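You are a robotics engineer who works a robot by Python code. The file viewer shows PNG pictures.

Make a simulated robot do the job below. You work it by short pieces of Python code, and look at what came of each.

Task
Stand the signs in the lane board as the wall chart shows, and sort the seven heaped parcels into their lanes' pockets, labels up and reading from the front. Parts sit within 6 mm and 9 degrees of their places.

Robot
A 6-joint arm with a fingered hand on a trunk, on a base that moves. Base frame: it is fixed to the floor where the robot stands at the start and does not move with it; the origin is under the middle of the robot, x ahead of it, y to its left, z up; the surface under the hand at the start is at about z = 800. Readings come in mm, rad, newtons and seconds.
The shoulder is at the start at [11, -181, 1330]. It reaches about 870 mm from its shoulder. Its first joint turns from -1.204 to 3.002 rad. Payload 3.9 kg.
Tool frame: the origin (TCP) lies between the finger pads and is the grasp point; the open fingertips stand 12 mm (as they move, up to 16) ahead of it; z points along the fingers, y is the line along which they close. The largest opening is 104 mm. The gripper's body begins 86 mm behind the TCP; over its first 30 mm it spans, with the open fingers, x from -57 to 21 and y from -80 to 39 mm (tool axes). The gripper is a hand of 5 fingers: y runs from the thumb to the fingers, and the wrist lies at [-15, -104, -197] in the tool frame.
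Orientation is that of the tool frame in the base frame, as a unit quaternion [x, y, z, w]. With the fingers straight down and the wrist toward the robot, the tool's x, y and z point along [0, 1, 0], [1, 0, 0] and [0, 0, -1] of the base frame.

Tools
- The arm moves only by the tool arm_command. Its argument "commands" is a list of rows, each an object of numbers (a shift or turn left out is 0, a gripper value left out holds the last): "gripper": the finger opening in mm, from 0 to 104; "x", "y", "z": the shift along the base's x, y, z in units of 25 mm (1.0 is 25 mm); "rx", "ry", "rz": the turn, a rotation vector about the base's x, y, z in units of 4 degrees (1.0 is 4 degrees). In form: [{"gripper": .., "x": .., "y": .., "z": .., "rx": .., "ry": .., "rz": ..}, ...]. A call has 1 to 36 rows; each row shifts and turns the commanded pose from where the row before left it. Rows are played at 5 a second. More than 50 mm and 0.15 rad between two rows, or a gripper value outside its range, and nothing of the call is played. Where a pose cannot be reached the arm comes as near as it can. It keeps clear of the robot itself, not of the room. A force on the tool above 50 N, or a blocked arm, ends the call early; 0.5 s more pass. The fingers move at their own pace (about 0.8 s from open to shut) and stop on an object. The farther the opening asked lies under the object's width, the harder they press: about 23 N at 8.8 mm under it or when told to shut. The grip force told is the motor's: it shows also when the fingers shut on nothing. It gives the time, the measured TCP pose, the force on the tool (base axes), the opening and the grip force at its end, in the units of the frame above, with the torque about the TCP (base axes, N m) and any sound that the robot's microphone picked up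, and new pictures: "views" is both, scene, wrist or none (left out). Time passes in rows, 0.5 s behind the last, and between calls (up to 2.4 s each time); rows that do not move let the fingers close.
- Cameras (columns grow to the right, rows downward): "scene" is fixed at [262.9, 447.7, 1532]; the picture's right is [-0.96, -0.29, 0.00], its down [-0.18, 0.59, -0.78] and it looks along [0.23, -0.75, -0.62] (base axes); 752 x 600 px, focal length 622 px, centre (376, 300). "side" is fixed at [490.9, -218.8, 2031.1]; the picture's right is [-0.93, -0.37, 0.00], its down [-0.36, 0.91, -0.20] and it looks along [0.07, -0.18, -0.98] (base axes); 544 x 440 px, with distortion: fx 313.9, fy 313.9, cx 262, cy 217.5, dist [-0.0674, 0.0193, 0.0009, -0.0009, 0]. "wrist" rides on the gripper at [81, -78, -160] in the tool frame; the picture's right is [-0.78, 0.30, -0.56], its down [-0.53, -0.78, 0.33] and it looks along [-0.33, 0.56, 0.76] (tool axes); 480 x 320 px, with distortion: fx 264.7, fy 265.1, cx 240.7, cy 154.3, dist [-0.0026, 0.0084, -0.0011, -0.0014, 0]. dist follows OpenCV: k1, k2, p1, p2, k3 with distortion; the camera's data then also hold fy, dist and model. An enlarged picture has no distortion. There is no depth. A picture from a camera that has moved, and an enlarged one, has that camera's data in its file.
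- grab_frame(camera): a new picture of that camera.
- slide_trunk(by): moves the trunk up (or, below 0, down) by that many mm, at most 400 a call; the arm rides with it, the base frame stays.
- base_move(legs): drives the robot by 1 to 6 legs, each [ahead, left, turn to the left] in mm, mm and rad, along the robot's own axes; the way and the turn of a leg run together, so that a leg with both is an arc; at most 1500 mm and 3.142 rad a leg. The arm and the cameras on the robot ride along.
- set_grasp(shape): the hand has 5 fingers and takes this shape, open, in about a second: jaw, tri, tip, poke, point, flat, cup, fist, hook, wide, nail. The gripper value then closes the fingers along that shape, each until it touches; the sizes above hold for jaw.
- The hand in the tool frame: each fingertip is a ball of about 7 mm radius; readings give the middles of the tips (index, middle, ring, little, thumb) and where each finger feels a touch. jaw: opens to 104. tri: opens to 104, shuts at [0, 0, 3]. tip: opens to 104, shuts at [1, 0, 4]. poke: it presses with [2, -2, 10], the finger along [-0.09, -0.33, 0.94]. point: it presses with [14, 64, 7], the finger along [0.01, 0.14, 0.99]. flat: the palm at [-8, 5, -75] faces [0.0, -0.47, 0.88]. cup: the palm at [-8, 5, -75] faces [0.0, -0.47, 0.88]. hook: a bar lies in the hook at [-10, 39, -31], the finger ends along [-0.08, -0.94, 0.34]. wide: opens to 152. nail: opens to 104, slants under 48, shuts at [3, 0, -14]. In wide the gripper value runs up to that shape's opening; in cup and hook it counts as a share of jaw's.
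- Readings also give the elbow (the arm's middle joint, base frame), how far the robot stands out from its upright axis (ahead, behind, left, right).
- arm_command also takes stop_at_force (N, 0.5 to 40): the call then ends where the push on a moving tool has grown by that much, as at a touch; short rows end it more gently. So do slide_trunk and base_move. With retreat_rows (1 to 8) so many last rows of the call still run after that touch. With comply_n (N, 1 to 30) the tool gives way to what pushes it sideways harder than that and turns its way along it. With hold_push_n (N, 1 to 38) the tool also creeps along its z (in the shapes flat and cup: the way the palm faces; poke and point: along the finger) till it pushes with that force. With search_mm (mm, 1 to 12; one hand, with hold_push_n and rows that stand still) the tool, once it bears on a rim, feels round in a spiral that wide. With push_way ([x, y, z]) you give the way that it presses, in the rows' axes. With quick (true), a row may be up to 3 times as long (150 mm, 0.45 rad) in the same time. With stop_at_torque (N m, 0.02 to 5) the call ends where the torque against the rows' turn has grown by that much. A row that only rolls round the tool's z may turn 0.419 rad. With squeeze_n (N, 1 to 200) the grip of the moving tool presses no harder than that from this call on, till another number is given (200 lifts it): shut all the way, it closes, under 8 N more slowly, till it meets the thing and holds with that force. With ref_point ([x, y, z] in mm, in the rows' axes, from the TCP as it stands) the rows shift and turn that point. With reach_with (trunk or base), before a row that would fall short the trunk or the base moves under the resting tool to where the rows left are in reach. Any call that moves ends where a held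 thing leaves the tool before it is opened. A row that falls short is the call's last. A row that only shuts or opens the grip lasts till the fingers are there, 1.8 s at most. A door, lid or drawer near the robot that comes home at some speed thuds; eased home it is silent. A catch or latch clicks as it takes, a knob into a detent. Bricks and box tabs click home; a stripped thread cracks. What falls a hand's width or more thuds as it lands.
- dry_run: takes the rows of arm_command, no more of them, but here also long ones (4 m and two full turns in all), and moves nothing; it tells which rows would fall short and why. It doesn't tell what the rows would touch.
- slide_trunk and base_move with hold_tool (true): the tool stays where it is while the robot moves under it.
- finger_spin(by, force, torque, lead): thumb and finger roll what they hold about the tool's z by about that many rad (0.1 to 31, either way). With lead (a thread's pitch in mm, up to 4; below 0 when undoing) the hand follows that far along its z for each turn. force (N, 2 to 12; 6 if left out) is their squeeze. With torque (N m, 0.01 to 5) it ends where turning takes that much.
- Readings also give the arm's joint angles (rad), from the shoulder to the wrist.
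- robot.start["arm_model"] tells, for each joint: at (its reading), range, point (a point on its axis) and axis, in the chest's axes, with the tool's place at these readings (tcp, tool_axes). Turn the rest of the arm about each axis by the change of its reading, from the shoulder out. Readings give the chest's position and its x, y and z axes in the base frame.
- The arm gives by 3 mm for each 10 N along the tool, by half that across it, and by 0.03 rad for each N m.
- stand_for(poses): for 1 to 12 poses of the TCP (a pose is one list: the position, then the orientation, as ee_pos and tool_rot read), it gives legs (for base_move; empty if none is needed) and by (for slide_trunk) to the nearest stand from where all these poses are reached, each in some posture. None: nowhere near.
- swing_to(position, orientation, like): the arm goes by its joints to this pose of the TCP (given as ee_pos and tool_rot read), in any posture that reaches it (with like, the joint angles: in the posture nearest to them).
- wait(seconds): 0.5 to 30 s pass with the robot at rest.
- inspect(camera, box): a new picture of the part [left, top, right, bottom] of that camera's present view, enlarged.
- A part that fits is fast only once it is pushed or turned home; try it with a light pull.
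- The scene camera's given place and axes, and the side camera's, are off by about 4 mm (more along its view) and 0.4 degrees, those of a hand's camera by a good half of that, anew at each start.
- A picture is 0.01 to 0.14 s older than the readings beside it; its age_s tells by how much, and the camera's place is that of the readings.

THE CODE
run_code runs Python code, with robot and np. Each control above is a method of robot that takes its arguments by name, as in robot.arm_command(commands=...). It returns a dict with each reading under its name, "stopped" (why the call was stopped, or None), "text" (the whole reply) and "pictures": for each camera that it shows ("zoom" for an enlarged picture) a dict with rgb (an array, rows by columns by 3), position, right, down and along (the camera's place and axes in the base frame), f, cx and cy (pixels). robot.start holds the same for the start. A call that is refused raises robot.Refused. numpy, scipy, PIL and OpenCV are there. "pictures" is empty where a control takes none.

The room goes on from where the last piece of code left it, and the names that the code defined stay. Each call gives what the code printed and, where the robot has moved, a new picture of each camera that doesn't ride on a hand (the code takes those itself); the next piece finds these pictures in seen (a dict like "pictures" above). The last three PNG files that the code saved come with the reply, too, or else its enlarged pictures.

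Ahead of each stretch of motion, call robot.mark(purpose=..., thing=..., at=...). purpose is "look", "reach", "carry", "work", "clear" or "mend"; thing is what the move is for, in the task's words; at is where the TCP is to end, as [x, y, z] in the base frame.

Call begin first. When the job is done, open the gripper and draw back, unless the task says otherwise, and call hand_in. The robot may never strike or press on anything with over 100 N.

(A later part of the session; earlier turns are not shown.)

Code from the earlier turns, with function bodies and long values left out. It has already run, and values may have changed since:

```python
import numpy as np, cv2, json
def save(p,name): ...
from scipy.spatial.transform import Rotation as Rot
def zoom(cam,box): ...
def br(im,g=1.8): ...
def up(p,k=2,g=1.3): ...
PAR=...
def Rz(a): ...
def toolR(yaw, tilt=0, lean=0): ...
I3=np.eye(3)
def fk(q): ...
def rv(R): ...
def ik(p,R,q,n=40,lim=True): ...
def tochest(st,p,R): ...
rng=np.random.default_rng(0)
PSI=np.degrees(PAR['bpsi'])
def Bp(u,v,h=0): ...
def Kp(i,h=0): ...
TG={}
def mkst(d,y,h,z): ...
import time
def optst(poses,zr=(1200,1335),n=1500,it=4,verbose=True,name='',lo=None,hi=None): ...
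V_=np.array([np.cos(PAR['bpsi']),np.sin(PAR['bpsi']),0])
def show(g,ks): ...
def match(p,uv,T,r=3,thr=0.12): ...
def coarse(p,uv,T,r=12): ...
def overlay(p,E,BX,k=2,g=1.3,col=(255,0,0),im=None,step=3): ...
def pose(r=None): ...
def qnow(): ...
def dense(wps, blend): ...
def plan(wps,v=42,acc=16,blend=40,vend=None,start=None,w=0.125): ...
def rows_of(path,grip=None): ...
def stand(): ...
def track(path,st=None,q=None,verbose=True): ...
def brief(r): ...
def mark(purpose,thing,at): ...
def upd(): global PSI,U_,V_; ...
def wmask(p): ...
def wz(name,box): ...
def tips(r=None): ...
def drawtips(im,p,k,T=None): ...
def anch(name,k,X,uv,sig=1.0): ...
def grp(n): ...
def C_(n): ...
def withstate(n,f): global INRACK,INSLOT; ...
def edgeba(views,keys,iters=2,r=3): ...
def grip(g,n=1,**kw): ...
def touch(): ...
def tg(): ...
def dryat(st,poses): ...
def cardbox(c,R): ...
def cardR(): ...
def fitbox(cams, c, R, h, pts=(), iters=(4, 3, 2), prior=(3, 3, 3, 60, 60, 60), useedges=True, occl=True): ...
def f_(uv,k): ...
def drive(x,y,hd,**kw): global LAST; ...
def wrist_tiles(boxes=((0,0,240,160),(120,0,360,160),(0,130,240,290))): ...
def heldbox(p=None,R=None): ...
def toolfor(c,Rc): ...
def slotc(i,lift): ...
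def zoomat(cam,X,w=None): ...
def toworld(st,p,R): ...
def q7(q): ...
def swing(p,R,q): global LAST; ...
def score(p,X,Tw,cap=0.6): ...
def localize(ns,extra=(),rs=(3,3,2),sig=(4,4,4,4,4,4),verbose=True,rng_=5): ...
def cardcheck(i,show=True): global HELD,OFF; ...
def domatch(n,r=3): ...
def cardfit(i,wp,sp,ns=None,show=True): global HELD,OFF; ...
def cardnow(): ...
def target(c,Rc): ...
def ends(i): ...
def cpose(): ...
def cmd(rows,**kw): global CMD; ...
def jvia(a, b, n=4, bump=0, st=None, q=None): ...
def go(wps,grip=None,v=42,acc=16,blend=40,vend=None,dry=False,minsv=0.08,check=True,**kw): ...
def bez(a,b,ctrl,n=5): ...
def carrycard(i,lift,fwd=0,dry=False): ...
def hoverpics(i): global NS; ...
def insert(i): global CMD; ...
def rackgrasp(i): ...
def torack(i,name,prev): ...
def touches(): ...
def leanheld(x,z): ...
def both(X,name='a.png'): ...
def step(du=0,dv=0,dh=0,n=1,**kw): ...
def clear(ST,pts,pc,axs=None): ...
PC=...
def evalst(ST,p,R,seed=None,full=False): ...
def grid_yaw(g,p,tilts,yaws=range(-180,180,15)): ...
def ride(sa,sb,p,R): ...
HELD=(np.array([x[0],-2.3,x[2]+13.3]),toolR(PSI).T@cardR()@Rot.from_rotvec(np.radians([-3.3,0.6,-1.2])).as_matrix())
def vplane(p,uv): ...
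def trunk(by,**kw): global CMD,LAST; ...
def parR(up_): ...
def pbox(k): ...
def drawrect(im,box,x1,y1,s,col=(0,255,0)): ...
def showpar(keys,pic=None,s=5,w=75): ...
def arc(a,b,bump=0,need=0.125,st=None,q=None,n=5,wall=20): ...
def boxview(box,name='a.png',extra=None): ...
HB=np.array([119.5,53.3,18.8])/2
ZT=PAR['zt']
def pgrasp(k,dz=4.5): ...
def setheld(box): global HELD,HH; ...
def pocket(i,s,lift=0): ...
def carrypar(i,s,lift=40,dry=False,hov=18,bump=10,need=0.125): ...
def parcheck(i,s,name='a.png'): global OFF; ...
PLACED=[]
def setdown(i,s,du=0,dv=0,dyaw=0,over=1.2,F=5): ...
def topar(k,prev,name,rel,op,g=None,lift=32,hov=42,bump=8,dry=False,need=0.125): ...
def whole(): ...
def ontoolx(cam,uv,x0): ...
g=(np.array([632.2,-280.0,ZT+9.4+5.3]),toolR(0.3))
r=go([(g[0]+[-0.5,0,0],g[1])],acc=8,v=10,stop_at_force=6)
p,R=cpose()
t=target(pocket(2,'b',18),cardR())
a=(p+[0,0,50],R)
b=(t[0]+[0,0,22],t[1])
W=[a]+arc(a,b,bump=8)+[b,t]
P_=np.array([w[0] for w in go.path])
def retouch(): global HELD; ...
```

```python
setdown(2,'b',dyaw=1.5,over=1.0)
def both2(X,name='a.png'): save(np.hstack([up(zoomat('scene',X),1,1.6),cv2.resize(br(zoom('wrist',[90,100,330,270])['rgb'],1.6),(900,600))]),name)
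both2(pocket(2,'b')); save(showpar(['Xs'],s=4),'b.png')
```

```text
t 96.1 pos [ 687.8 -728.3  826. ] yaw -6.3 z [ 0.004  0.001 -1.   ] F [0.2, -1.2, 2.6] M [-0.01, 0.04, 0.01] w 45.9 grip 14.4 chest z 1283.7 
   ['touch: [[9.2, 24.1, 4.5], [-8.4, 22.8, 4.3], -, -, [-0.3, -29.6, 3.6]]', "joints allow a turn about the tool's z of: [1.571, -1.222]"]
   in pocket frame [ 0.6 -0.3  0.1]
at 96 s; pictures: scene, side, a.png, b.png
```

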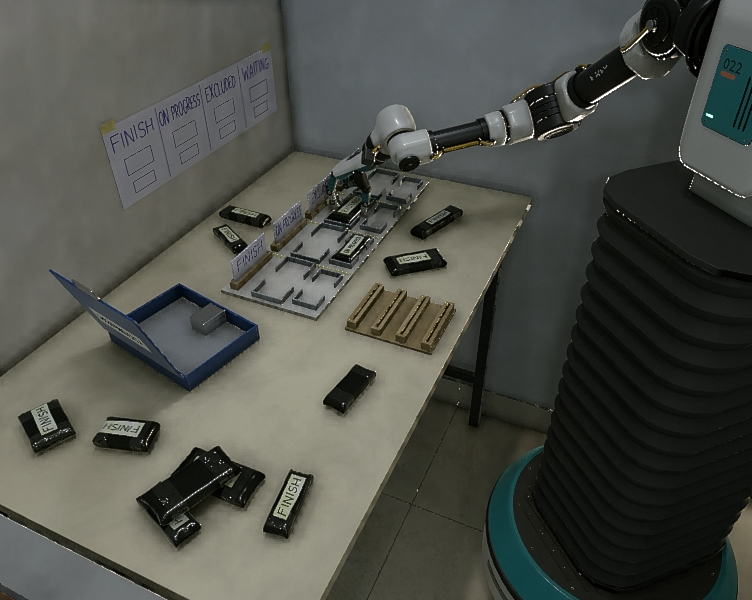

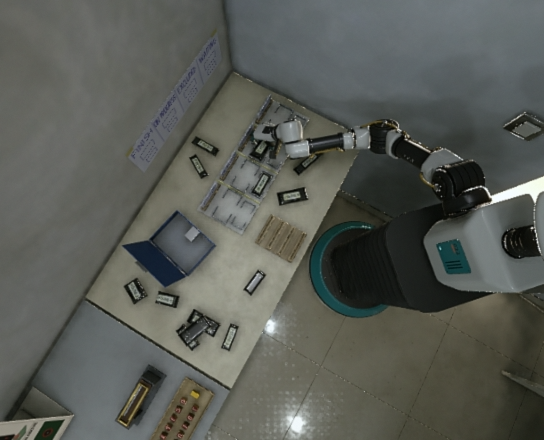

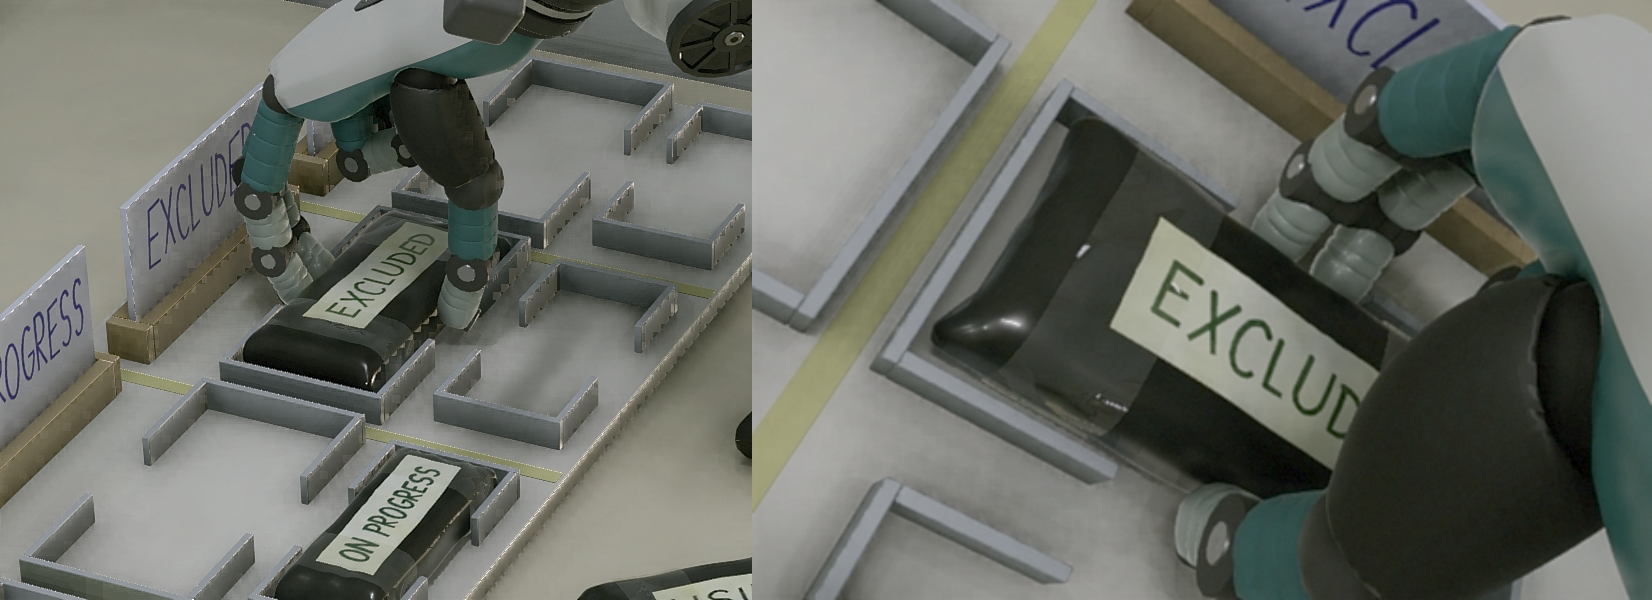

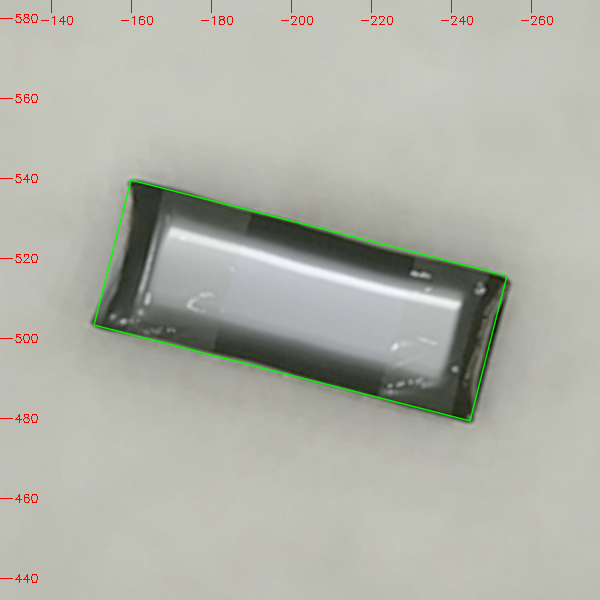

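```python
PLACED.append((pocket(2,'b'),cardR(),HB))
SPH=np.array([(9,30,-11,8),(9,38,-35,9),(-9,40,-12,8),(-9,52,-38,9),(9,35,-80,12),(-9,38,-82,12),(-27,33,-78,11),(-46,25,-72,12),(-26,25,-38,9),(-26,0,-39,8),(-44,18,-47,9),(-40,-2,-47,8),
 (2,12,-92,22),(-36,8,-92,22),(2,-18,-112,22),(-36,-20,-112,22),(2,-45,-133,22),(-32,-45,-133,22),(0,-36,-17,8),(2,-42,-42,12),(5,-45,-66,18),(0,-30,-90,20),
 (-15,-71,-153,38),(-15,-104,-197,56),(88,-87,-174,27),(45,-82,-165,12)],float)
def wbox(cx,cy,yaw,lx,ly,z0,z1): return (np.array([cx,cy,(z0+z1)/2]),Rz(yaw),np.array([lx/2,ly/2,(z1-z0)/2]))
def obstacles(skip=()):
    O={}
    c=Bp(PAR['Lb']/2,PAR['Wb']/2); O['board']=wbox(c[0],c[1],PSI,PAR['Wb'],PAR['Lb'],ZT,ZT+27)
    c=Bp(PAR['Lb']/2,PAR['vh']); O['signs']=wbox(c[0],c[1],PSI,10,PAR['Lb']-25,ZT,ZT+71)
    c=Kp(1.5); O['rack']=wbox(c[0],c[1],PSI,PAR['Wr'],PAR['Lr'],ZT,ZT+20)
    O['box']=wbox(828,-238,-19.5,212,155,ZT,ZT+33); O['lid']=wbox(868,-125,-19.5,212,90,ZT,ZT+190)
    O['lone']=wbox(520,18,0,34,96,ZT,ZT+20); O['d2']=wbox(795,-19,4,84,46,ZT,ZT+25); O['d3']=wbox(487,-740,-114,145,34,ZT,ZT+30)
    for k in REST: O[k]=pbox(k)
    return {k:v for k,v in O.items() if k not in skip}
REST=['Xs','Xb','WAb','FIs','FIb']
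def armsph(st,q):
    p,R,pts,axs=fk(q); e=pts[3]+axs[3]*((pts[4]-pts[3])@axs[3]); L=np.array([pts[2],pts[3],(pts[3]+e)/2,e,(e+pts[4])/2]); W=np.array([toworld(st,x,I3)[0] for x in L])
    return W,np.array([72,45,42,50,50.])
def roomclear(st,q,p,R,O):
    X=p+SPH[:,:3]@R.T; r=SPH[:,3]; W,rw=armsph(st,q); X=np.vstack([X,W]); r=np.r_[r,rw]; out={}
    dx=np.maximum((416+0.127*X[:,1])-X[:,0],0); out['table']=(np.hypot(dx,X[:,2]-ZT)*np.where((dx==0)&(X[:,2]<ZT),-1,1)-r)
    for k,(c,Rb,h) in O.items(): out[k]=np.linalg.norm(np.maximum(np.abs((X-c)@Rb)-h,0),axis=1)-r
    k=min(out,key=lambda k:out[k].min()); return out[k].min(),k,int(out[k].argmin())
def flipposes(spot,psi,L,sg,up=10,T=65):
    # sg=+1: set down with tilt +T, retake with -T
    return [(np.array([spot[0],spot[1],ZT+L/2+up+2]),toolR(psi,sg*T)),(np.array([spot[0],spot[1],ZT+L+22]),toolR(psi,0)),(np.array([spot[0],spot[1],ZT+L/2+2]),toolR(psi,-sg*T)),(np.array([spot[0],spot[1],ZT+L/2+50]),toolR(psi,sg*(90-T)))]
def optflip(k,sg,extra=(),n=2500,it=5,yaw=None,skip=None):
    L=2*pbox(k)[2][0]; pk=(pbox(k)[0]+[0,0,6],toolR(PC[k][3] if yaw is None else yaw,-sg*25))
    lo=np.array([225,-560,-10,450,-300,-40]); hi=np.array([520,200,95,660,-80,100]); G=rng.uniform(lo,hi,(n*2,6))
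    for j in range(it):
        S=np.array([mkst(g[0],g[1],g[2],1283) for g in G]); s=np.full(len(G),9.)
        s[np.hypot(S[:,0]-480,S[:,1]-135)<335]=-3; s[(S[:,1]+905+0.127*S[:,0])<335]=-3
        FP=[flipposes(g[3:5],g[5],L,sg) for g in G]
        sets=[(np.tile(p,(len(G),1)),np.tile(R,(len(G),1,1))) for p,R in [pk]+[TG[e] for e in extra]]+[(np.array([f[i][0] for f in FP]),np.array([f[i][1] for f in FP])) for i in range(4)]
        for P_,R_ in sets:
            m=s>(-0.5 if j else -0.99)
            if m.sum()==0: break
            o=evalst(S[m],P_[m],R_[m],full=True); s[m]=np.minimum(s[m],o[0]); s[~m]=np.minimum(s[~m],-1)
        i=np.argsort(-s)[:25]; bG=G[i]; bs=s[i]
        G=np.clip(np.vstack([bG,np.repeat(bG,n//50,0)+rng.normal(0,1,(25*(n//50),6))*np.array([25,30,6,25,25,8])/(1+j*.6)]),lo,hi)
    print(k,sg,extra,[(g.round().tolist(),round(x,2)) for g,x in zip(bG[[0,10,24]],bs[[0,10,24]])]); return bG[0]
t0=time.time()
FL={}
for sg in (1,-1): FL[sg]=optflip('Xs',sg)
optflip('Xs',1,extra=('small2+',)); print(time.time()-t0)
```

```text
Xs 1 () [([380.0, -48.0, 34.0, 660.0, -234.0, -4.0], 1.6), ([368.0, -27.0, 27.0, 647.0, -288.0, -11.0], 1.6), ([514.0, -232.0, 54.0, 544.0, -198.0, 14.0], 1.6)]
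Xs -1 () [([508.0, -6.0, 29.0, 537.0, -204.0, -4.0], 1.86), ([497.0, 48.0, 26.0, 544.0, -195.0, -8.0], 1.82), ([453.0, 148.0, 11.0, 526.0, -239.0, -23.0], 1.81)]
Xs 1 ('small2+',) [([485.0, -340.0, 46.0, 544.0, -274.0, 18.0], 1.59), ([456.0, -249.0, 39.0, 581.0, -186.0, 16.0], 1.57), ([472.0, -296.0, 42.0, 560.0, -216.0, 18.0], 1.56)]
27.179515838623047
at 96 s; pictures: none, as the robot has not moved
```

```python
def simpath(path,st,q,O,label=''):
    q1,o=track(path,st,q,False); Q=q; cl=[]
    for p,R in path:
        Q=ik(*tochest(st,p,R),Q)[0]; cl.append(roomclear(st,Q,p,R,O))
    m=min(cl,key=lambda c:c[0]); print(label,'n %d err %.3f sv %.2f jm %.2f col %.0f wall %.0f'%(len(path)-1,o[:,0].max(),*o[:,1:5].min(0)),'room %.0f %s %d'%m,'q',q1.round(2)); return q1
TF=21; TS=90-TF
def flatgrasp(box,yaw,tilt,off=0,hc=11.7):
    # contact line's middle hc above the parcel's underside, shifted by off toward the end that will be up
    c,Rb,h=box; R=toolR(yaw,tilt); xh=toolR(yaw)[:,0]*np.sign(tilt)
    return np.array([c[0],c[1],c[2]-h[2]+hc])+off*xh-3.6*R[:,2]+[0,0,0.8],R
def stage1(g,spot,psi,L,off,sg):
    end=(np.array([spot[0],spot[1],ZT+L/2+off+8]),toolR(psi,sg*TS))
    a=(g[0]+[0,0,26],g[1]); w=rv(end[1]@g[1].T); m=(0.55*a[0]+0.45*end[0]); m[2]=end[0][2]+12
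    return [a,(m,Rot.from_rotvec(w*0.45).as_matrix()@g[1]),(end[0]+[0,0,10],end[1]),end]
def stage2(p0,spot,psi,L,sg):
    g=(np.array([spot[0],spot[1],ZT+L/2+2]),toolR(psi,-sg*TS))
    return [(p0+[0,0,14],toolR(psi,sg*(TS-4))),(np.array([spot[0],spot[1],max(p0[2]+16,ZT+L-12)]),toolR(psi,sg*10)),(g[0]+[0,0,10],toolR(psi,-sg*(TS-18))),g]
def simflip(k,G,spot,psi,sg=1,off=16,yaw=None):
    st=np.array(mkst(G[0],G[1],G[2],1283)); box=pbox(k); L=2*box[2][0]; O=obstacles((k,)); print('stand',st.round())
    g=flatgrasp(box,PC[k][3] if yaw is None else yaw,-sg*TF,off); q=evalst(st[None],*g)[1][0]
    simpath([(g[0]+[0,0,40],g[1]),g],st,q,O,'pick')
    W=stage1(g,spot,psi,L,off,sg); q=simpath(plan(W,start=g,blend=20),st,q,O,'stand up')
    p0=W[-1][0]-[0,0,6]; W2=stage2(p0,spot,psi,L,sg); path=plan(W2,start=(p0,W[-1][1]),blend=30); q2=simpath(path,st,q,O,'swing over')
    sb=(np.array([spot[0],spot[1],ZT+L/2]),Rz(psi),np.array([box[2][1],box[2][2],L/2])); cl=[]
    for p,R in path:
        X=p+SPH[:,:3]@R.T; d=np.linalg.norm(np.maximum(np.abs((X-sb[0])@sb[1])-sb[2],0),axis=1)-SPH[:,3]; d[[0,1,2,3,18,19]]=99; cl.append(d.min())
    print('   to the standing parcel',np.round(cl))
    c=(W2[-1][0]+[0,0,60],toolR(psi,sg*TF)); q3=simpath(plan([(W2[-1][0]+[0,0,25],W2[-1][1]),c],start=W2[-1],blend=15),st,q2,O,'lay level'); return st
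for G,spot,psi in (((456,-249,39),(581,-186),16),((472,-296,42),(560,-216),18),((450,-230,38),(555,-190),8),((440,-200,36),(545,-190),0)):
    st=simflip('Xs',G,spot,psi); show((*G,1283),['small2+','small3+'])
```

```text
stand [ -75. -249.   39. 1283.]
pick n 1 err 0.000 sv 0.44 jm 0.63 col 29 wall 423 room 16 table 2 q [-0.01  0.23  1.72 -0.15 -1.08  1.16]
stand up n 16 err 0.000 sv 0.23 jm 0.34 col -10 wall 425 room 16 table 2 q [ 0.62 -0.06  0.6  -1.41 -1.27  0.51]
swing over n 21 err 0.000 sv 0.19 jm 0.34 col 13 wall 386 room 17 table 10 q [ 0.3   0.63  1.02  1.93 -0.8  -0.16]
   to the standing parcel [10. 15. 19. 20. 22. 23. 24. 24. 23. 23. 20. 18. 18. 19. 22. 24. 26. 28. 28. 28. 27. 27.]
lay level n 15 err 0.000 sv 0.19 jm 0.49 col 25 wall 375 room 17 table 10 q [ 0.48  0.09  1.41 -0.44 -1.38  0.23]
stand [[ -75. -249.   39. 1283.]]
  small2+ [1.56] [-0.19  1.02  1.    0.36 -0.71  0.67] jm 0.96 sv 0.20 col 156 wall 245 tab 123 en 0.000
  small3+ [-1.] [ 0.36  1.03  0.14  0.9  -0.38 -0.4 ] jm 0.11 sv 0.06 col 164 wall 110 tab 121 en 0.071
stand [ -97. -296.   42. 1283.]
pick n 1 err 0.000 sv 0.45 jm 0.60 col 25 wall 418 room 16 table 2 q [ 0.09  0.2   1.61 -0.2  -1.08  1.19]
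stand up n 16 err 0.000 sv 0.24 jm 0.36 col 2 wall 418 room 16 table 2 q [ 0.6  -0.03  0.64 -1.38 -1.26  0.49]
swing over n 21 err 0.000 sv 0.19 jm 0.37 col 17 wall 342 room 17 table 10 q [ 0.28  0.66  1.    1.98 -0.8  -0.18]
   to the standing parcel [10. 15. 19. 20. 22. 23. 24. 24. 23. 23. 20. 18. 18. 19. 22. 24. 26. 28. 28. 28. 27. 27.]
lay level n 15 err 0.000 sv 0.19 jm 0.53 col 29 wall 332 room 17 table 10 q [ 0.46  0.13  1.43 -0.4  -1.39  0.24]
stand [[ -97. -296.   42. 1283.]]
  small2+ [1.65] [-0.16  1.    1.02  0.32 -0.79  0.72] jm 0.98 sv 0.21 col 153 wall 235 tab 123 en 0.000
  small3+ [-1.] [ 0.22  1.02  0.28  0.76 -0.42 -0.1 ] jm 0.25 sv 0.01 col 160 wall 101 tab 122 en 0.009
stand [ -67. -230.   38. 1283.]
pick n 1 err 0.000 sv 0.43 jm 0.63 col 33 wall 423 room 16 table 2 q [-0.06  0.25  1.76 -0.13 -1.07  1.16]
stand up n 16 err 0.000 sv 0.26 jm 0.31 col -20 wall 426 room 16 table 2 q [ 0.58 -0.09  0.68 -1.39 -1.4   0.51]
swing over n 21 err 0.000 sv 0.16 jm 0.31 col -6 wall 353 room 17 table 10 q [ 0.02  0.67  1.38  1.88 -0.5   0.05]
   to the standing parcel [10. 15. 19. 20. 22. 23. 24. 24. 23. 23. 20. 18. 18. 19. 22. 24. 26. 28. 28. 28. 27. 27.]
lay level n 15 err 0.000 sv 0.15 jm 0.45 col 10 wall 341 room 17 table 10 q [ 0.41  0.05  1.52 -0.53 -1.47  0.32]
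stand [[ -67. -230.   38. 1283.]]
  small2+ [1.5] [-0.2   1.03  0.98  0.39 -0.68  0.64] jm 0.95 sv 0.20 col 157 wall 245 tab 123 en 0.000
  small3+ [-1.] [ 0.08  1.04  0.41  0.92 -0.44 -0.18] jm 0.38 sv 0.02 col 160 wall 128 tab 115 en 0.152
stand [ -53. -200.   36. 1283.]
pick n 1 err 0.000 sv 0.41 jm 0.58 col 38 wall 425 room 16 table 2 q [-0.12  0.28  1.82 -0.09 -1.06  1.15]
stand up n 15 err 0.000 sv 0.27 jm 0.30 col -28 wall 429 room 16 table 2 q [ 0.56 -0.1   0.7  -1.37 -1.51  0.53]
swing over n 21 err 0.000 sv 0.10 jm 0.30 col -17 wall 349 room 17 table 10 q [-0.15  0.67  1.59  1.65 -0.29  0.31]
   to the standing parcel [10. 15. 19. 20. 22. 23. 24. 24. 23. 23. 20. 18. 18. 19. 22. 24. 26. 28. 28. 28. 27. 27.]
lay level n 15 err 0.000 sv 0.10 jm 0.42 col -6 wall 342 room 17 table 10 q [ 0.37  0.01  1.57 -0.61 -1.54  0.39]
stand [[ -53. -200.   36. 1283.]]
  small2+ [1.42] [-0.19  1.03  0.94  0.42 -0.64  0.57] jm 0.91 sv 0.18 col 157 wall 245 tab 123 en 0.000
  small3+ [-1.] [ 0.48  1.03  0.03  1.07 -0.39 -0.71] jm 0.00 sv 0.10 col 167 wall 143 tab 111 en 0.234
at 96 s; pictures: none, as the robot has not moved
```

```python
G4=(476,-298,42.5); SPOT=(565,-218); PS=18; S4=simflip('Xs',G4,SPOT,PS)
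g=flatgrasp(pbox('Xs'),PC['Xs'][3],-TF,16); hov=(g[0]+[0,0,52],g[1]); b=ride(S4,stand(),*hov); print(b[0].round())
def release(op,dv=0):
    x_=dv*V_/25; return cmd([dict(gripper=float(op)),dict(x=float(x_[0]),y=float(x_[1]))] if abs(dv)>1 else [dict(gripper=float(op))])
p,R=cpose(); a=(p+[0,0,40]-4*V_,R); W=[a]+arc(a,b,bump=6)+[b]; go(W,blend=[12]+[60]*6,dry=True)
mark('clear','EXCLUDED parcel',p); grip(63); touch()
p,R=cpose(); a0=(p+[0,0,6]-2.5*V_,R); a=(p+[0,0,42]-4*V_,R); W=[a0,a]+arc(a,b,bump=6)+[b]
mark('reach','small face-down parcel',g[0]); go(W,grip=lambda i,n,p:(56 if i>=4 else None),blend=[3,12]+[60]*6,acc=12)
drive(*S4[:3]); CMD=None
print('hover miss',(pose()[0]-hov[0]).round(1)); boxview(pbox('Xs')); save(whole(),'c.png')
```

```text
stand [-102. -298.   42. 1283.]
pick n 1 err 0.000 sv 0.45 jm 0.61 col 27 wall 416 room 16 table 2 q [ 0.09  0.21  1.6  -0.2  -1.08  1.2 ]
stand up n 16 err 0.000 sv 0.23 jm 0.38 col 9 wall 416 room 16 table 2 q [ 0.63 -0.01  0.6  -1.38 -1.25  0.51]
swing over n 21 err 0.000 sv 0.18 jm 0.39 col 22 wall 346 room 17 table 10 q [ 0.32  0.67  0.93  1.99 -0.83 -0.22]
   to the standing parcel [10. 15. 19. 20. 22. 23. 24. 24. 23. 23. 20. 18. 18. 19. 22. 24. 26. 28. 28. 28. 27. 27.]
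lay level n 15 err 0.000 sv 0.18 jm 0.55 col 33 wall 336 room 17 table 10 q [ 0.48  0.15  1.4  -0.39 -1.38  0.25]
[ 603. -468.  871.]
arc bow (1.4633900343148, 0)
track n=10 err 0.000 sv 0.29 jm 0.64 col 32 wall 42 tab 117 dq 0.12 q end [ 0.12  0.24  1.74 -0.15 -1.24  1.17]
every row is in reach [0.33 0.32 0.29 0.31 0.33 0.36 0.39 0.42 0.45 0.46 0.46]
t 97.4 pos [ 685.9 -729.1  824.8] yaw -6.3 z [ 0.004  0.001 -1.   ] F [0.0, 0.1, -0.4] M [0.03, 0.02, -0.02] w 62.9 grip 0.1 chest z 1283.7 
   ['mean force: [0.27, -0.01, 0.81]', "joints allow a turn about the tool's z of: [1.571, -1.222]"]
['fingertips: [[9.2, 38.5, 4.0], [-8.7, 38.8, 3.2], [-25.0, -6.7, -57.2], [-35.3, -8.0, -63.1], [0.2, -39.7, 2.9]]']
arc bow (1.412794336754016, 0)
track n=10 err 0.000 sv 0.29 jm 0.64 col 32 wall 44 tab 117 dq 0.13 q end [ 0.12  0.24  1.74 -0.15 -1.24  1.17]
t 99.9 pos [ 603.4 -467.8  872.6] yaw -19.6 z [ 0.118  0.334 -0.935] F [0.3, 0.3, -0.4] M [0.03, 0.01, 0.01] w 54.6 grip 0.1 chest z 1282.5 
   ["joints allow a turn about the tool's z of: [1.396, -3.142]"]
   miss [0.3 0.6 1.5] [-0.23  0.11 -0.12]
t 102.1 pos [ 505.6 -221.4  872.3] yaw -14.4 z [ 0.088  0.349 -0.933] F [0.4, -0.8, -1.0] M [-0.03, -0.02, 0.01] w 54.6 grip 0.0 chest z 1282.4 
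   stand [-101.2 -297.4   42.3 1282.4] [-104.3, -302.6, 0.739]
hover miss [ 0.5 -2.3  1.9]
at 102 s; pictures: scene, side, a.png, c.png
```

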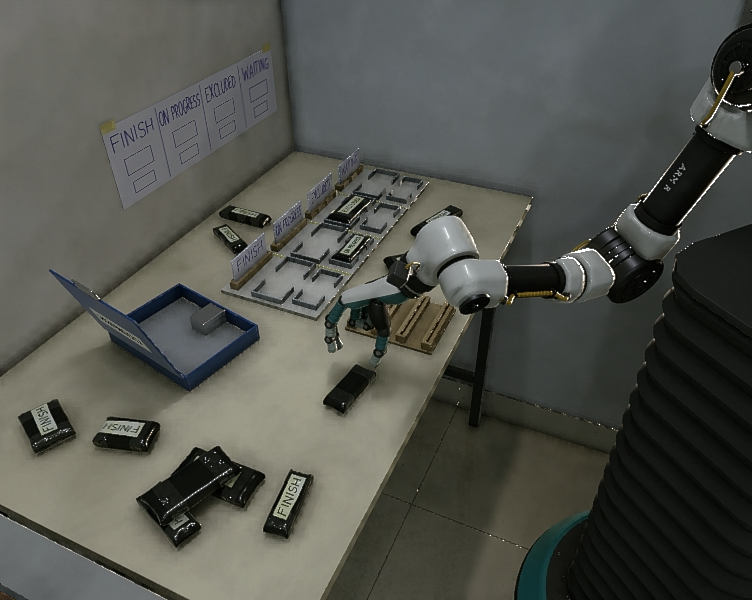

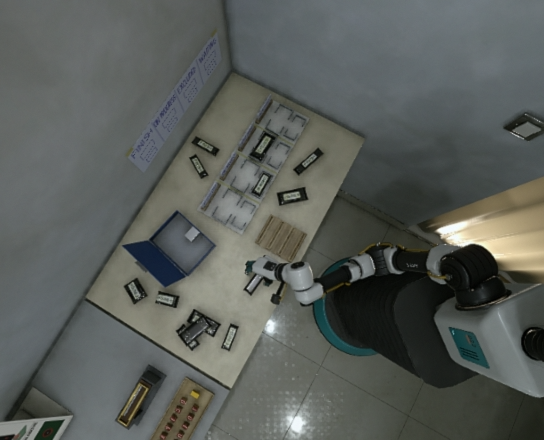

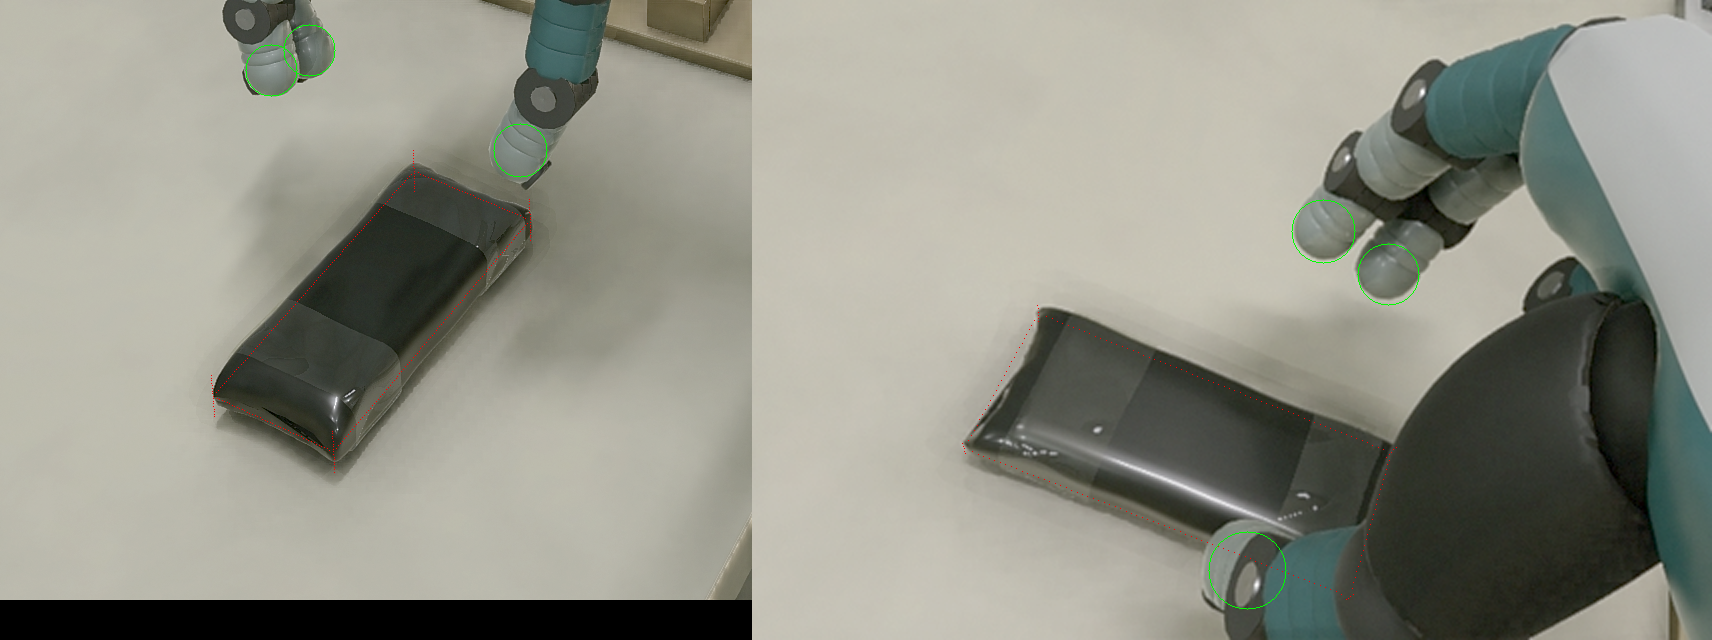

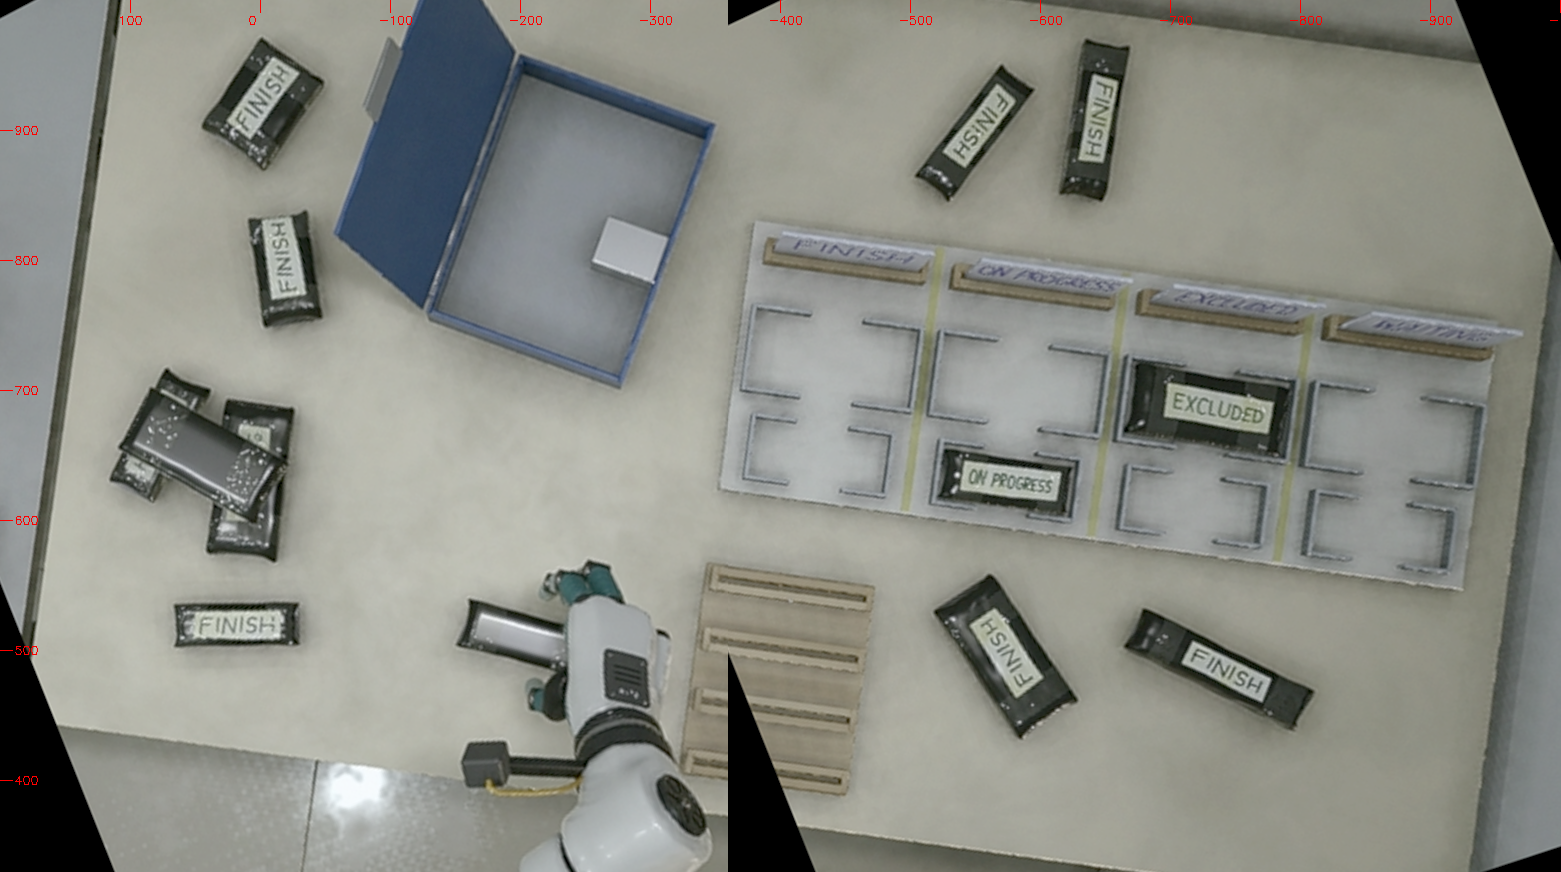

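```python
import inspect as I
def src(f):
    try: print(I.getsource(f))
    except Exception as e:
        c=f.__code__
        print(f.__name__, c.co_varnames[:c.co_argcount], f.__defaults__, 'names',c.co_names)
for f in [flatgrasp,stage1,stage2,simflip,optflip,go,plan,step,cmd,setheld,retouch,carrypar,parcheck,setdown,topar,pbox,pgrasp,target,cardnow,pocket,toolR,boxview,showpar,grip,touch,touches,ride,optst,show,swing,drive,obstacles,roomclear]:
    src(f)
print(PC)
print(pose(),stand())
```

```text
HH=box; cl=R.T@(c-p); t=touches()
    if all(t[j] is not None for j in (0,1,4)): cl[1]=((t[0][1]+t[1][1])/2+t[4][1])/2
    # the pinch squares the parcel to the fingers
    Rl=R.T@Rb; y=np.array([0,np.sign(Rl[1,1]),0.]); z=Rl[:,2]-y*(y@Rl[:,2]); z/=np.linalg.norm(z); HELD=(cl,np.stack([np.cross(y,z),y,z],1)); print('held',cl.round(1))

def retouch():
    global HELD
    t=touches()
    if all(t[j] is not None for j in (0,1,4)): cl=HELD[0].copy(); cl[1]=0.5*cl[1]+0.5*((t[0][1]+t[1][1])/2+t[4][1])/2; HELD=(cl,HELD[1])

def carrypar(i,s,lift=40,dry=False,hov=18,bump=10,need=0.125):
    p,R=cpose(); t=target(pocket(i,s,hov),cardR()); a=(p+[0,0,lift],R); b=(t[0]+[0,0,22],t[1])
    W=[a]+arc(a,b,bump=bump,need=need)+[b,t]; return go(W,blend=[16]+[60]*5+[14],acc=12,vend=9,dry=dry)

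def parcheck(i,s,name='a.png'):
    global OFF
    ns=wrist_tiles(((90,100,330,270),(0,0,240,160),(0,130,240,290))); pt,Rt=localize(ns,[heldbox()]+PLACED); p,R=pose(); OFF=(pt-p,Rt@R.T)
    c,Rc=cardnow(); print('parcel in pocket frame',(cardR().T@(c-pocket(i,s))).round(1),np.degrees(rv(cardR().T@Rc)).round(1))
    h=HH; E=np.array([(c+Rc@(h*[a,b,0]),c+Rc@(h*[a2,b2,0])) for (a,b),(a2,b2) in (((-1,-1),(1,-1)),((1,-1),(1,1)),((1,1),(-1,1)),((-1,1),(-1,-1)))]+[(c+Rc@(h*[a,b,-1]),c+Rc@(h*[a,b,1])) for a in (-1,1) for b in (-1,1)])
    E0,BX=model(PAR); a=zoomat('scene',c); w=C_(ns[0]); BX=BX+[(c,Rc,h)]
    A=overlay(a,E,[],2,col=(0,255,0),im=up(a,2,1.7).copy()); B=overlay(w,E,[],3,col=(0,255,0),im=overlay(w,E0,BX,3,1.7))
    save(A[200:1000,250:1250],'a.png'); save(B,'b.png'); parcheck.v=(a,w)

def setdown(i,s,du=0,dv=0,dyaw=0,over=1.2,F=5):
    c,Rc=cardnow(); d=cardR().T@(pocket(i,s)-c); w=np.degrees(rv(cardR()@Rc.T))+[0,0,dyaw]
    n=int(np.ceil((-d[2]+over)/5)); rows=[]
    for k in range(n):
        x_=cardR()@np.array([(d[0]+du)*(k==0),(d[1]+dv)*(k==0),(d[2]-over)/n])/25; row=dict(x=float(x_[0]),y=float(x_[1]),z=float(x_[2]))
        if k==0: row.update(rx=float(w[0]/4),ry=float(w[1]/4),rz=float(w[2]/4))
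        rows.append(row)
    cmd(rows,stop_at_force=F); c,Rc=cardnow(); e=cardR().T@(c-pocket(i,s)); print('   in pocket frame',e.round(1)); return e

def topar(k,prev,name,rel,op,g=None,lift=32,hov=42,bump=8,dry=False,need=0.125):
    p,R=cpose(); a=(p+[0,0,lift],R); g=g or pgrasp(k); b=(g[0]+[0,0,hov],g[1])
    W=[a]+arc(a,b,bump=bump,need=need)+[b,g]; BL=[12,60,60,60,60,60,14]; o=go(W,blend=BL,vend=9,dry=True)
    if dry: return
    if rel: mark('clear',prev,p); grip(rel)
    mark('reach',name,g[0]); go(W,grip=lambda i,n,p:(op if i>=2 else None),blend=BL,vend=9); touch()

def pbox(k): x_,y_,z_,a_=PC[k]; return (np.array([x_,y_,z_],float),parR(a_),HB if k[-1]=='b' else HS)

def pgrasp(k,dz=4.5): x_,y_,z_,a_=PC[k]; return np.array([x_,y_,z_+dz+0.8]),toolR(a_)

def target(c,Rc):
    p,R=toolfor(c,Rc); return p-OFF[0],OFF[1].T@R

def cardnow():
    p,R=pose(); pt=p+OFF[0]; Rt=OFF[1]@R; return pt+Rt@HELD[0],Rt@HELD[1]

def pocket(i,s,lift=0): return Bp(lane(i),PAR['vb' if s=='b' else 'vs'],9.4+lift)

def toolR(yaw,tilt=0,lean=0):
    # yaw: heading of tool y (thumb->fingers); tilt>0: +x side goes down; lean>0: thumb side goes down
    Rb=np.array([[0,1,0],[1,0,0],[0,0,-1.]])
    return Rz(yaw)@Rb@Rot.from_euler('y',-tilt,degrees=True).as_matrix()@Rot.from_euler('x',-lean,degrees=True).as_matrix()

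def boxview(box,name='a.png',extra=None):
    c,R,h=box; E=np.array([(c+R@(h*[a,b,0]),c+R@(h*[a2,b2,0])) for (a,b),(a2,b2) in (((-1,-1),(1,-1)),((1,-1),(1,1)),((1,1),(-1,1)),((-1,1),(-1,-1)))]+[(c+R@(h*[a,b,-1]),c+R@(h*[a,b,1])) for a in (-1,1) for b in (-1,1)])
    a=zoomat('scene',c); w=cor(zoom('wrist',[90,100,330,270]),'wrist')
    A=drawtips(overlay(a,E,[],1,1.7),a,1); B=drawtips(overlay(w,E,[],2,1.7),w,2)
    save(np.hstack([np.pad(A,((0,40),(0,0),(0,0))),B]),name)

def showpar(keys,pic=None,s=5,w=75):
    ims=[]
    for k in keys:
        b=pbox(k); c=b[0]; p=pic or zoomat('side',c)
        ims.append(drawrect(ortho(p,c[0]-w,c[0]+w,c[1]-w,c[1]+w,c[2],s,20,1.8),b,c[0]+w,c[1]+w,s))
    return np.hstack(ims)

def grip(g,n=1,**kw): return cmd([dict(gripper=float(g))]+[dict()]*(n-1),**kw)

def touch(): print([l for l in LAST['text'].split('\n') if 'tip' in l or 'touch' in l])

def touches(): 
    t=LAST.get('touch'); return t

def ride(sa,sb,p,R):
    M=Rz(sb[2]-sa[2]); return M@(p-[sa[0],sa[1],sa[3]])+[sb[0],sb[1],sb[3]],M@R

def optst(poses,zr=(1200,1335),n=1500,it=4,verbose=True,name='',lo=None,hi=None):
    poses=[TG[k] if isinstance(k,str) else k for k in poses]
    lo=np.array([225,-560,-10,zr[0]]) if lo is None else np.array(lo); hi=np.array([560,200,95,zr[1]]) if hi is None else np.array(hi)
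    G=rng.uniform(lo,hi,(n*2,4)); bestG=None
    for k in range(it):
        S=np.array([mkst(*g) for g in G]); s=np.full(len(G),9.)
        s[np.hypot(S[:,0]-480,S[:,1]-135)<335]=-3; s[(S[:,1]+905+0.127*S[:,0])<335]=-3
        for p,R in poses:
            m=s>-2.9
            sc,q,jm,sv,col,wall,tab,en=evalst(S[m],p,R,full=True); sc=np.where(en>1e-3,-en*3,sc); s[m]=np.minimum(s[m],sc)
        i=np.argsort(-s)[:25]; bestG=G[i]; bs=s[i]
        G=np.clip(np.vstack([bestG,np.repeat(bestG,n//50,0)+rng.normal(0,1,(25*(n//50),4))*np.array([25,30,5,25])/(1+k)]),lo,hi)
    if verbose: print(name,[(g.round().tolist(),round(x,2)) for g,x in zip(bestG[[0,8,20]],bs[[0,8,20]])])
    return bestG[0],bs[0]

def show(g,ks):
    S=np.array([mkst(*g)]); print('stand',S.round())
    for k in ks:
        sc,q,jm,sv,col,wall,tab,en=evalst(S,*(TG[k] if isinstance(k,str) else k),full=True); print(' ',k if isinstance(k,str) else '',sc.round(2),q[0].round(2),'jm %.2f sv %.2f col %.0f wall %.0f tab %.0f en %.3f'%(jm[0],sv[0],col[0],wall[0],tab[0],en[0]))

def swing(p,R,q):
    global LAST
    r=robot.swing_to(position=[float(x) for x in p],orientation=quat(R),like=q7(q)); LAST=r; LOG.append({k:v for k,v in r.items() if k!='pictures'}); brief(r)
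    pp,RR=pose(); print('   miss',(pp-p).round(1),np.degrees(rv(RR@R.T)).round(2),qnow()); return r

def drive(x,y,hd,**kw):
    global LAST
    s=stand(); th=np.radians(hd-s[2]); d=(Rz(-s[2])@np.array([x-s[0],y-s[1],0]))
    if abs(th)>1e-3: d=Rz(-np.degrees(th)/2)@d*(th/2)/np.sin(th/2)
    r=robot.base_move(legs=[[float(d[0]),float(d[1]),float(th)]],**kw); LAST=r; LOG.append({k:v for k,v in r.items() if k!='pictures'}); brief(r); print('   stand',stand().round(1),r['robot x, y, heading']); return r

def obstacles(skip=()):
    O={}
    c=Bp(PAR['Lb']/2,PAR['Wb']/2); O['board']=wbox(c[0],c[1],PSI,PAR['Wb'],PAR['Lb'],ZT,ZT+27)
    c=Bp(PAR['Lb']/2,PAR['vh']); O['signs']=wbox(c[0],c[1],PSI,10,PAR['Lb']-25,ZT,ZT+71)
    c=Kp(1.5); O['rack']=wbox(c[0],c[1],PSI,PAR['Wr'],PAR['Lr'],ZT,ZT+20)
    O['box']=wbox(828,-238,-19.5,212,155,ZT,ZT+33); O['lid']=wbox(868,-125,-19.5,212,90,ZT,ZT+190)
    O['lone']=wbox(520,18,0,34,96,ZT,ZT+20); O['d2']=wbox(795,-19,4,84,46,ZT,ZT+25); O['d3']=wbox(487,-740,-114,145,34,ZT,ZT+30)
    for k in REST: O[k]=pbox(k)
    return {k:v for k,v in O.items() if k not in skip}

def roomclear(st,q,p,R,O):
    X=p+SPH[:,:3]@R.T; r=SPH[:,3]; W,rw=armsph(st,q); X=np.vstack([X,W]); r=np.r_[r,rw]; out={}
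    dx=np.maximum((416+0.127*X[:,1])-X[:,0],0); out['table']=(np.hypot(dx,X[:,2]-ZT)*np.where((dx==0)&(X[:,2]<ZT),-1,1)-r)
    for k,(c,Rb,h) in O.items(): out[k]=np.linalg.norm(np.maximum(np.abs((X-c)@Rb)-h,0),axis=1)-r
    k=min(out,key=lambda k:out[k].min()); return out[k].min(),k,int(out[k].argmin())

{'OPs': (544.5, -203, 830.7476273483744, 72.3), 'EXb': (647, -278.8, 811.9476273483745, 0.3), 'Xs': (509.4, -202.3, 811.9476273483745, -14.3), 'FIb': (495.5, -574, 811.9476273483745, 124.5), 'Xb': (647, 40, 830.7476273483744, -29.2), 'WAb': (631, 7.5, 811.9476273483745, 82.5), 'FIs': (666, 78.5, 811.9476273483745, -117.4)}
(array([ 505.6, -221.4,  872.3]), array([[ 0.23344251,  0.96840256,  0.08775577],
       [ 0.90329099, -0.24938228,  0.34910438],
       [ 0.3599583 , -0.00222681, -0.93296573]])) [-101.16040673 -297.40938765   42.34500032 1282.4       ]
at 102 s; pictures: none, as the robot has not moved
```

```python
print(g[0], cpose()[0])
mark('reach','small face-down parcel',g[0])
go([g],vend=9,acc=16); touch()
boxview(pbox('Xs'))
```

```text
[ 505.12935629 -219.05440275  818.40851688] [ 505.6 -221.4  872.3]
track n=4 err 0.000 sv 0.45 jm 0.61 col 27 wall 414 tab 109 dq 0.07 q end [ 0.09  0.21  1.6  -0.2  -1.08  1.2 ]
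t 103.2 pos [ 507.5 -219.7  816.7] yaw -14.4 z [ 0.086  0.348 -0.934] F [-0.6, -0.4, 0.4] M [-0.01, 0.0, 0.03] w 54.6 grip 0.0 chest z 1283.0 
   ["joints allow a turn about the tool's z of: [2.094, -3.665]"]
   miss [ 2.4 -0.6 -1.7] [ 0.06  0.19 -0.13]
['fingertips: [[9.0, 35.2, 4.0], [-9.3, 35.1, 3.7], [-24.9, -6.4, -54.8], [-36.0, -7.9, -61.4], [-0.3, -35.6, 2.6]]']
at 103 s; pictures: scene, side, a.png
```

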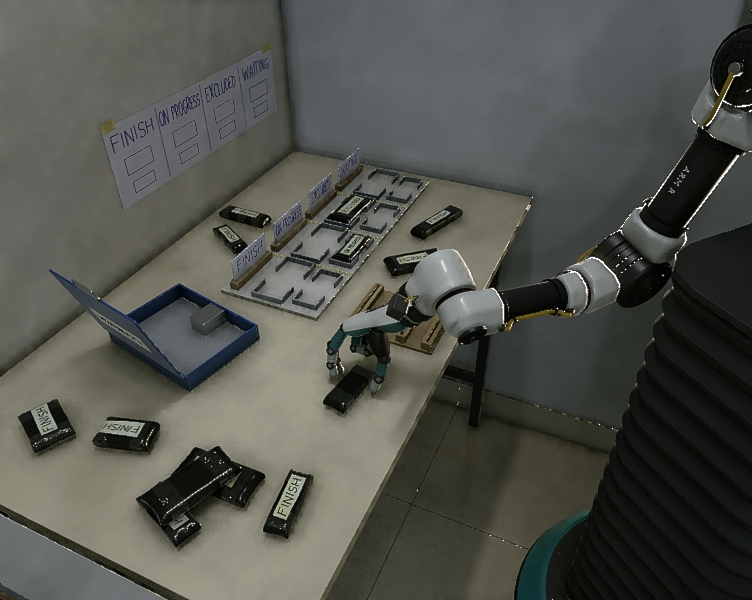

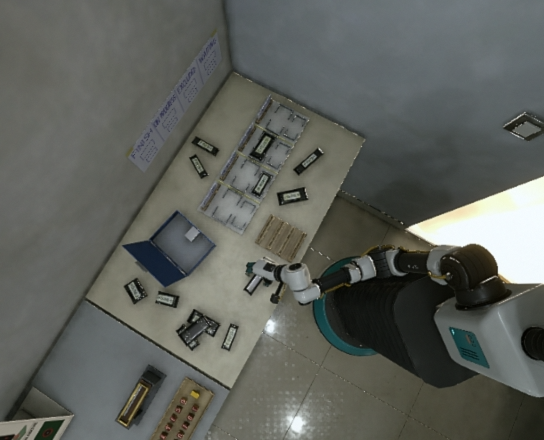

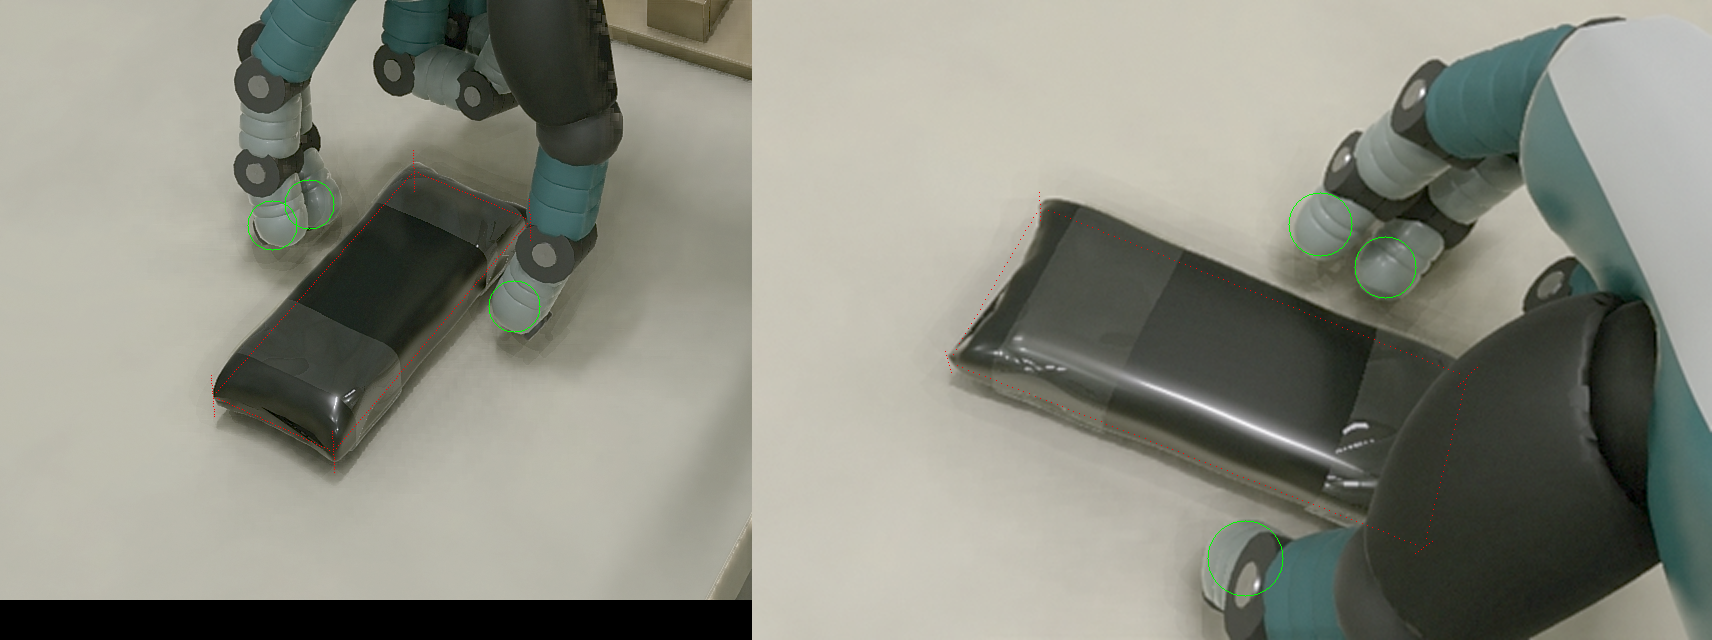

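```python
grip(0,squeeze_n=15); touch(); setheld(pbox('Xs')); print(HELD, touches())
boxview(pbox('Xs'))
SPOT=(565,-218); PS=18; L=97.
W=stage1(cpose(),SPOT,PS,L,16,+1); print([w[0].round(1) for w in W])
o=go(W,blend=20,vend=9,dry=True)
```

```text
t 105.2 pos [ 505.5 -218.7  817.9] yaw -14.4 z [ 0.088  0.349 -0.933] F [-0.4, -1.1, 1.2] M [0.03, -0.01, -0.02] w 32.4 grip 14.9 chest z 1283.0 
   ['mean force: [0.31, 0.07, 0.5]', 'touch: [[7.2, 17.6, 5.6], [-8.7, 18.1, 4.1], -, -, [-0.2, -20.5, 3.2]]', "joints allow a turn about the tool's z of: [2.094, -3.665]"]
['fingertips: [[9.2, 22.4, 4.2], [-9.6, 22.9, 4.3], [-24.2, -6.6, -62.8], [-35.5, -7.2, -68.3], [-0.2, -24.7, 3.1]]', 'touch: [[7.2, 17.6, 5.6], [-8.7, 18.1, 4.1], -, -, [-0.2, -20.5, 3.2]]']
held [14.4 -1.3 11.5]
(array([14.4287848, -1.325    , 11.4706335]), array([[-0.93296805,  0.        ,  0.3599592 ],
       [ 0.        ,  1.        ,  0.        ],
       [-0.3599592 ,  0.        , -0.93296805]])) [[7.2, 17.6, 5.6], [-8.7, 18.1, 4.1], None, None, [-0.2, -20.5, 3.2]]
[array([ 505.1, -219.1,  844.4]), array([ 532.1, -218.6,  887. ]), array([ 565., -218.,  885.]), array([ 565., -218.,  875.])]
track n=17 err 0.000 sv 0.23 jm 0.38 col 8 wall 417 tab 93 dq 0.10 q end [ 0.63 -0.02  0.59 -1.38 -1.25  0.51]
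every row is in reach [0.45 0.46 0.47 0.47 0.48 0.48 0.48 0.47 0.46 0.43 0.41 0.38 0.35 0.32 0.29 0.26 0.24 0.23]
at 105 s; pictures: scene, side, a.png
```

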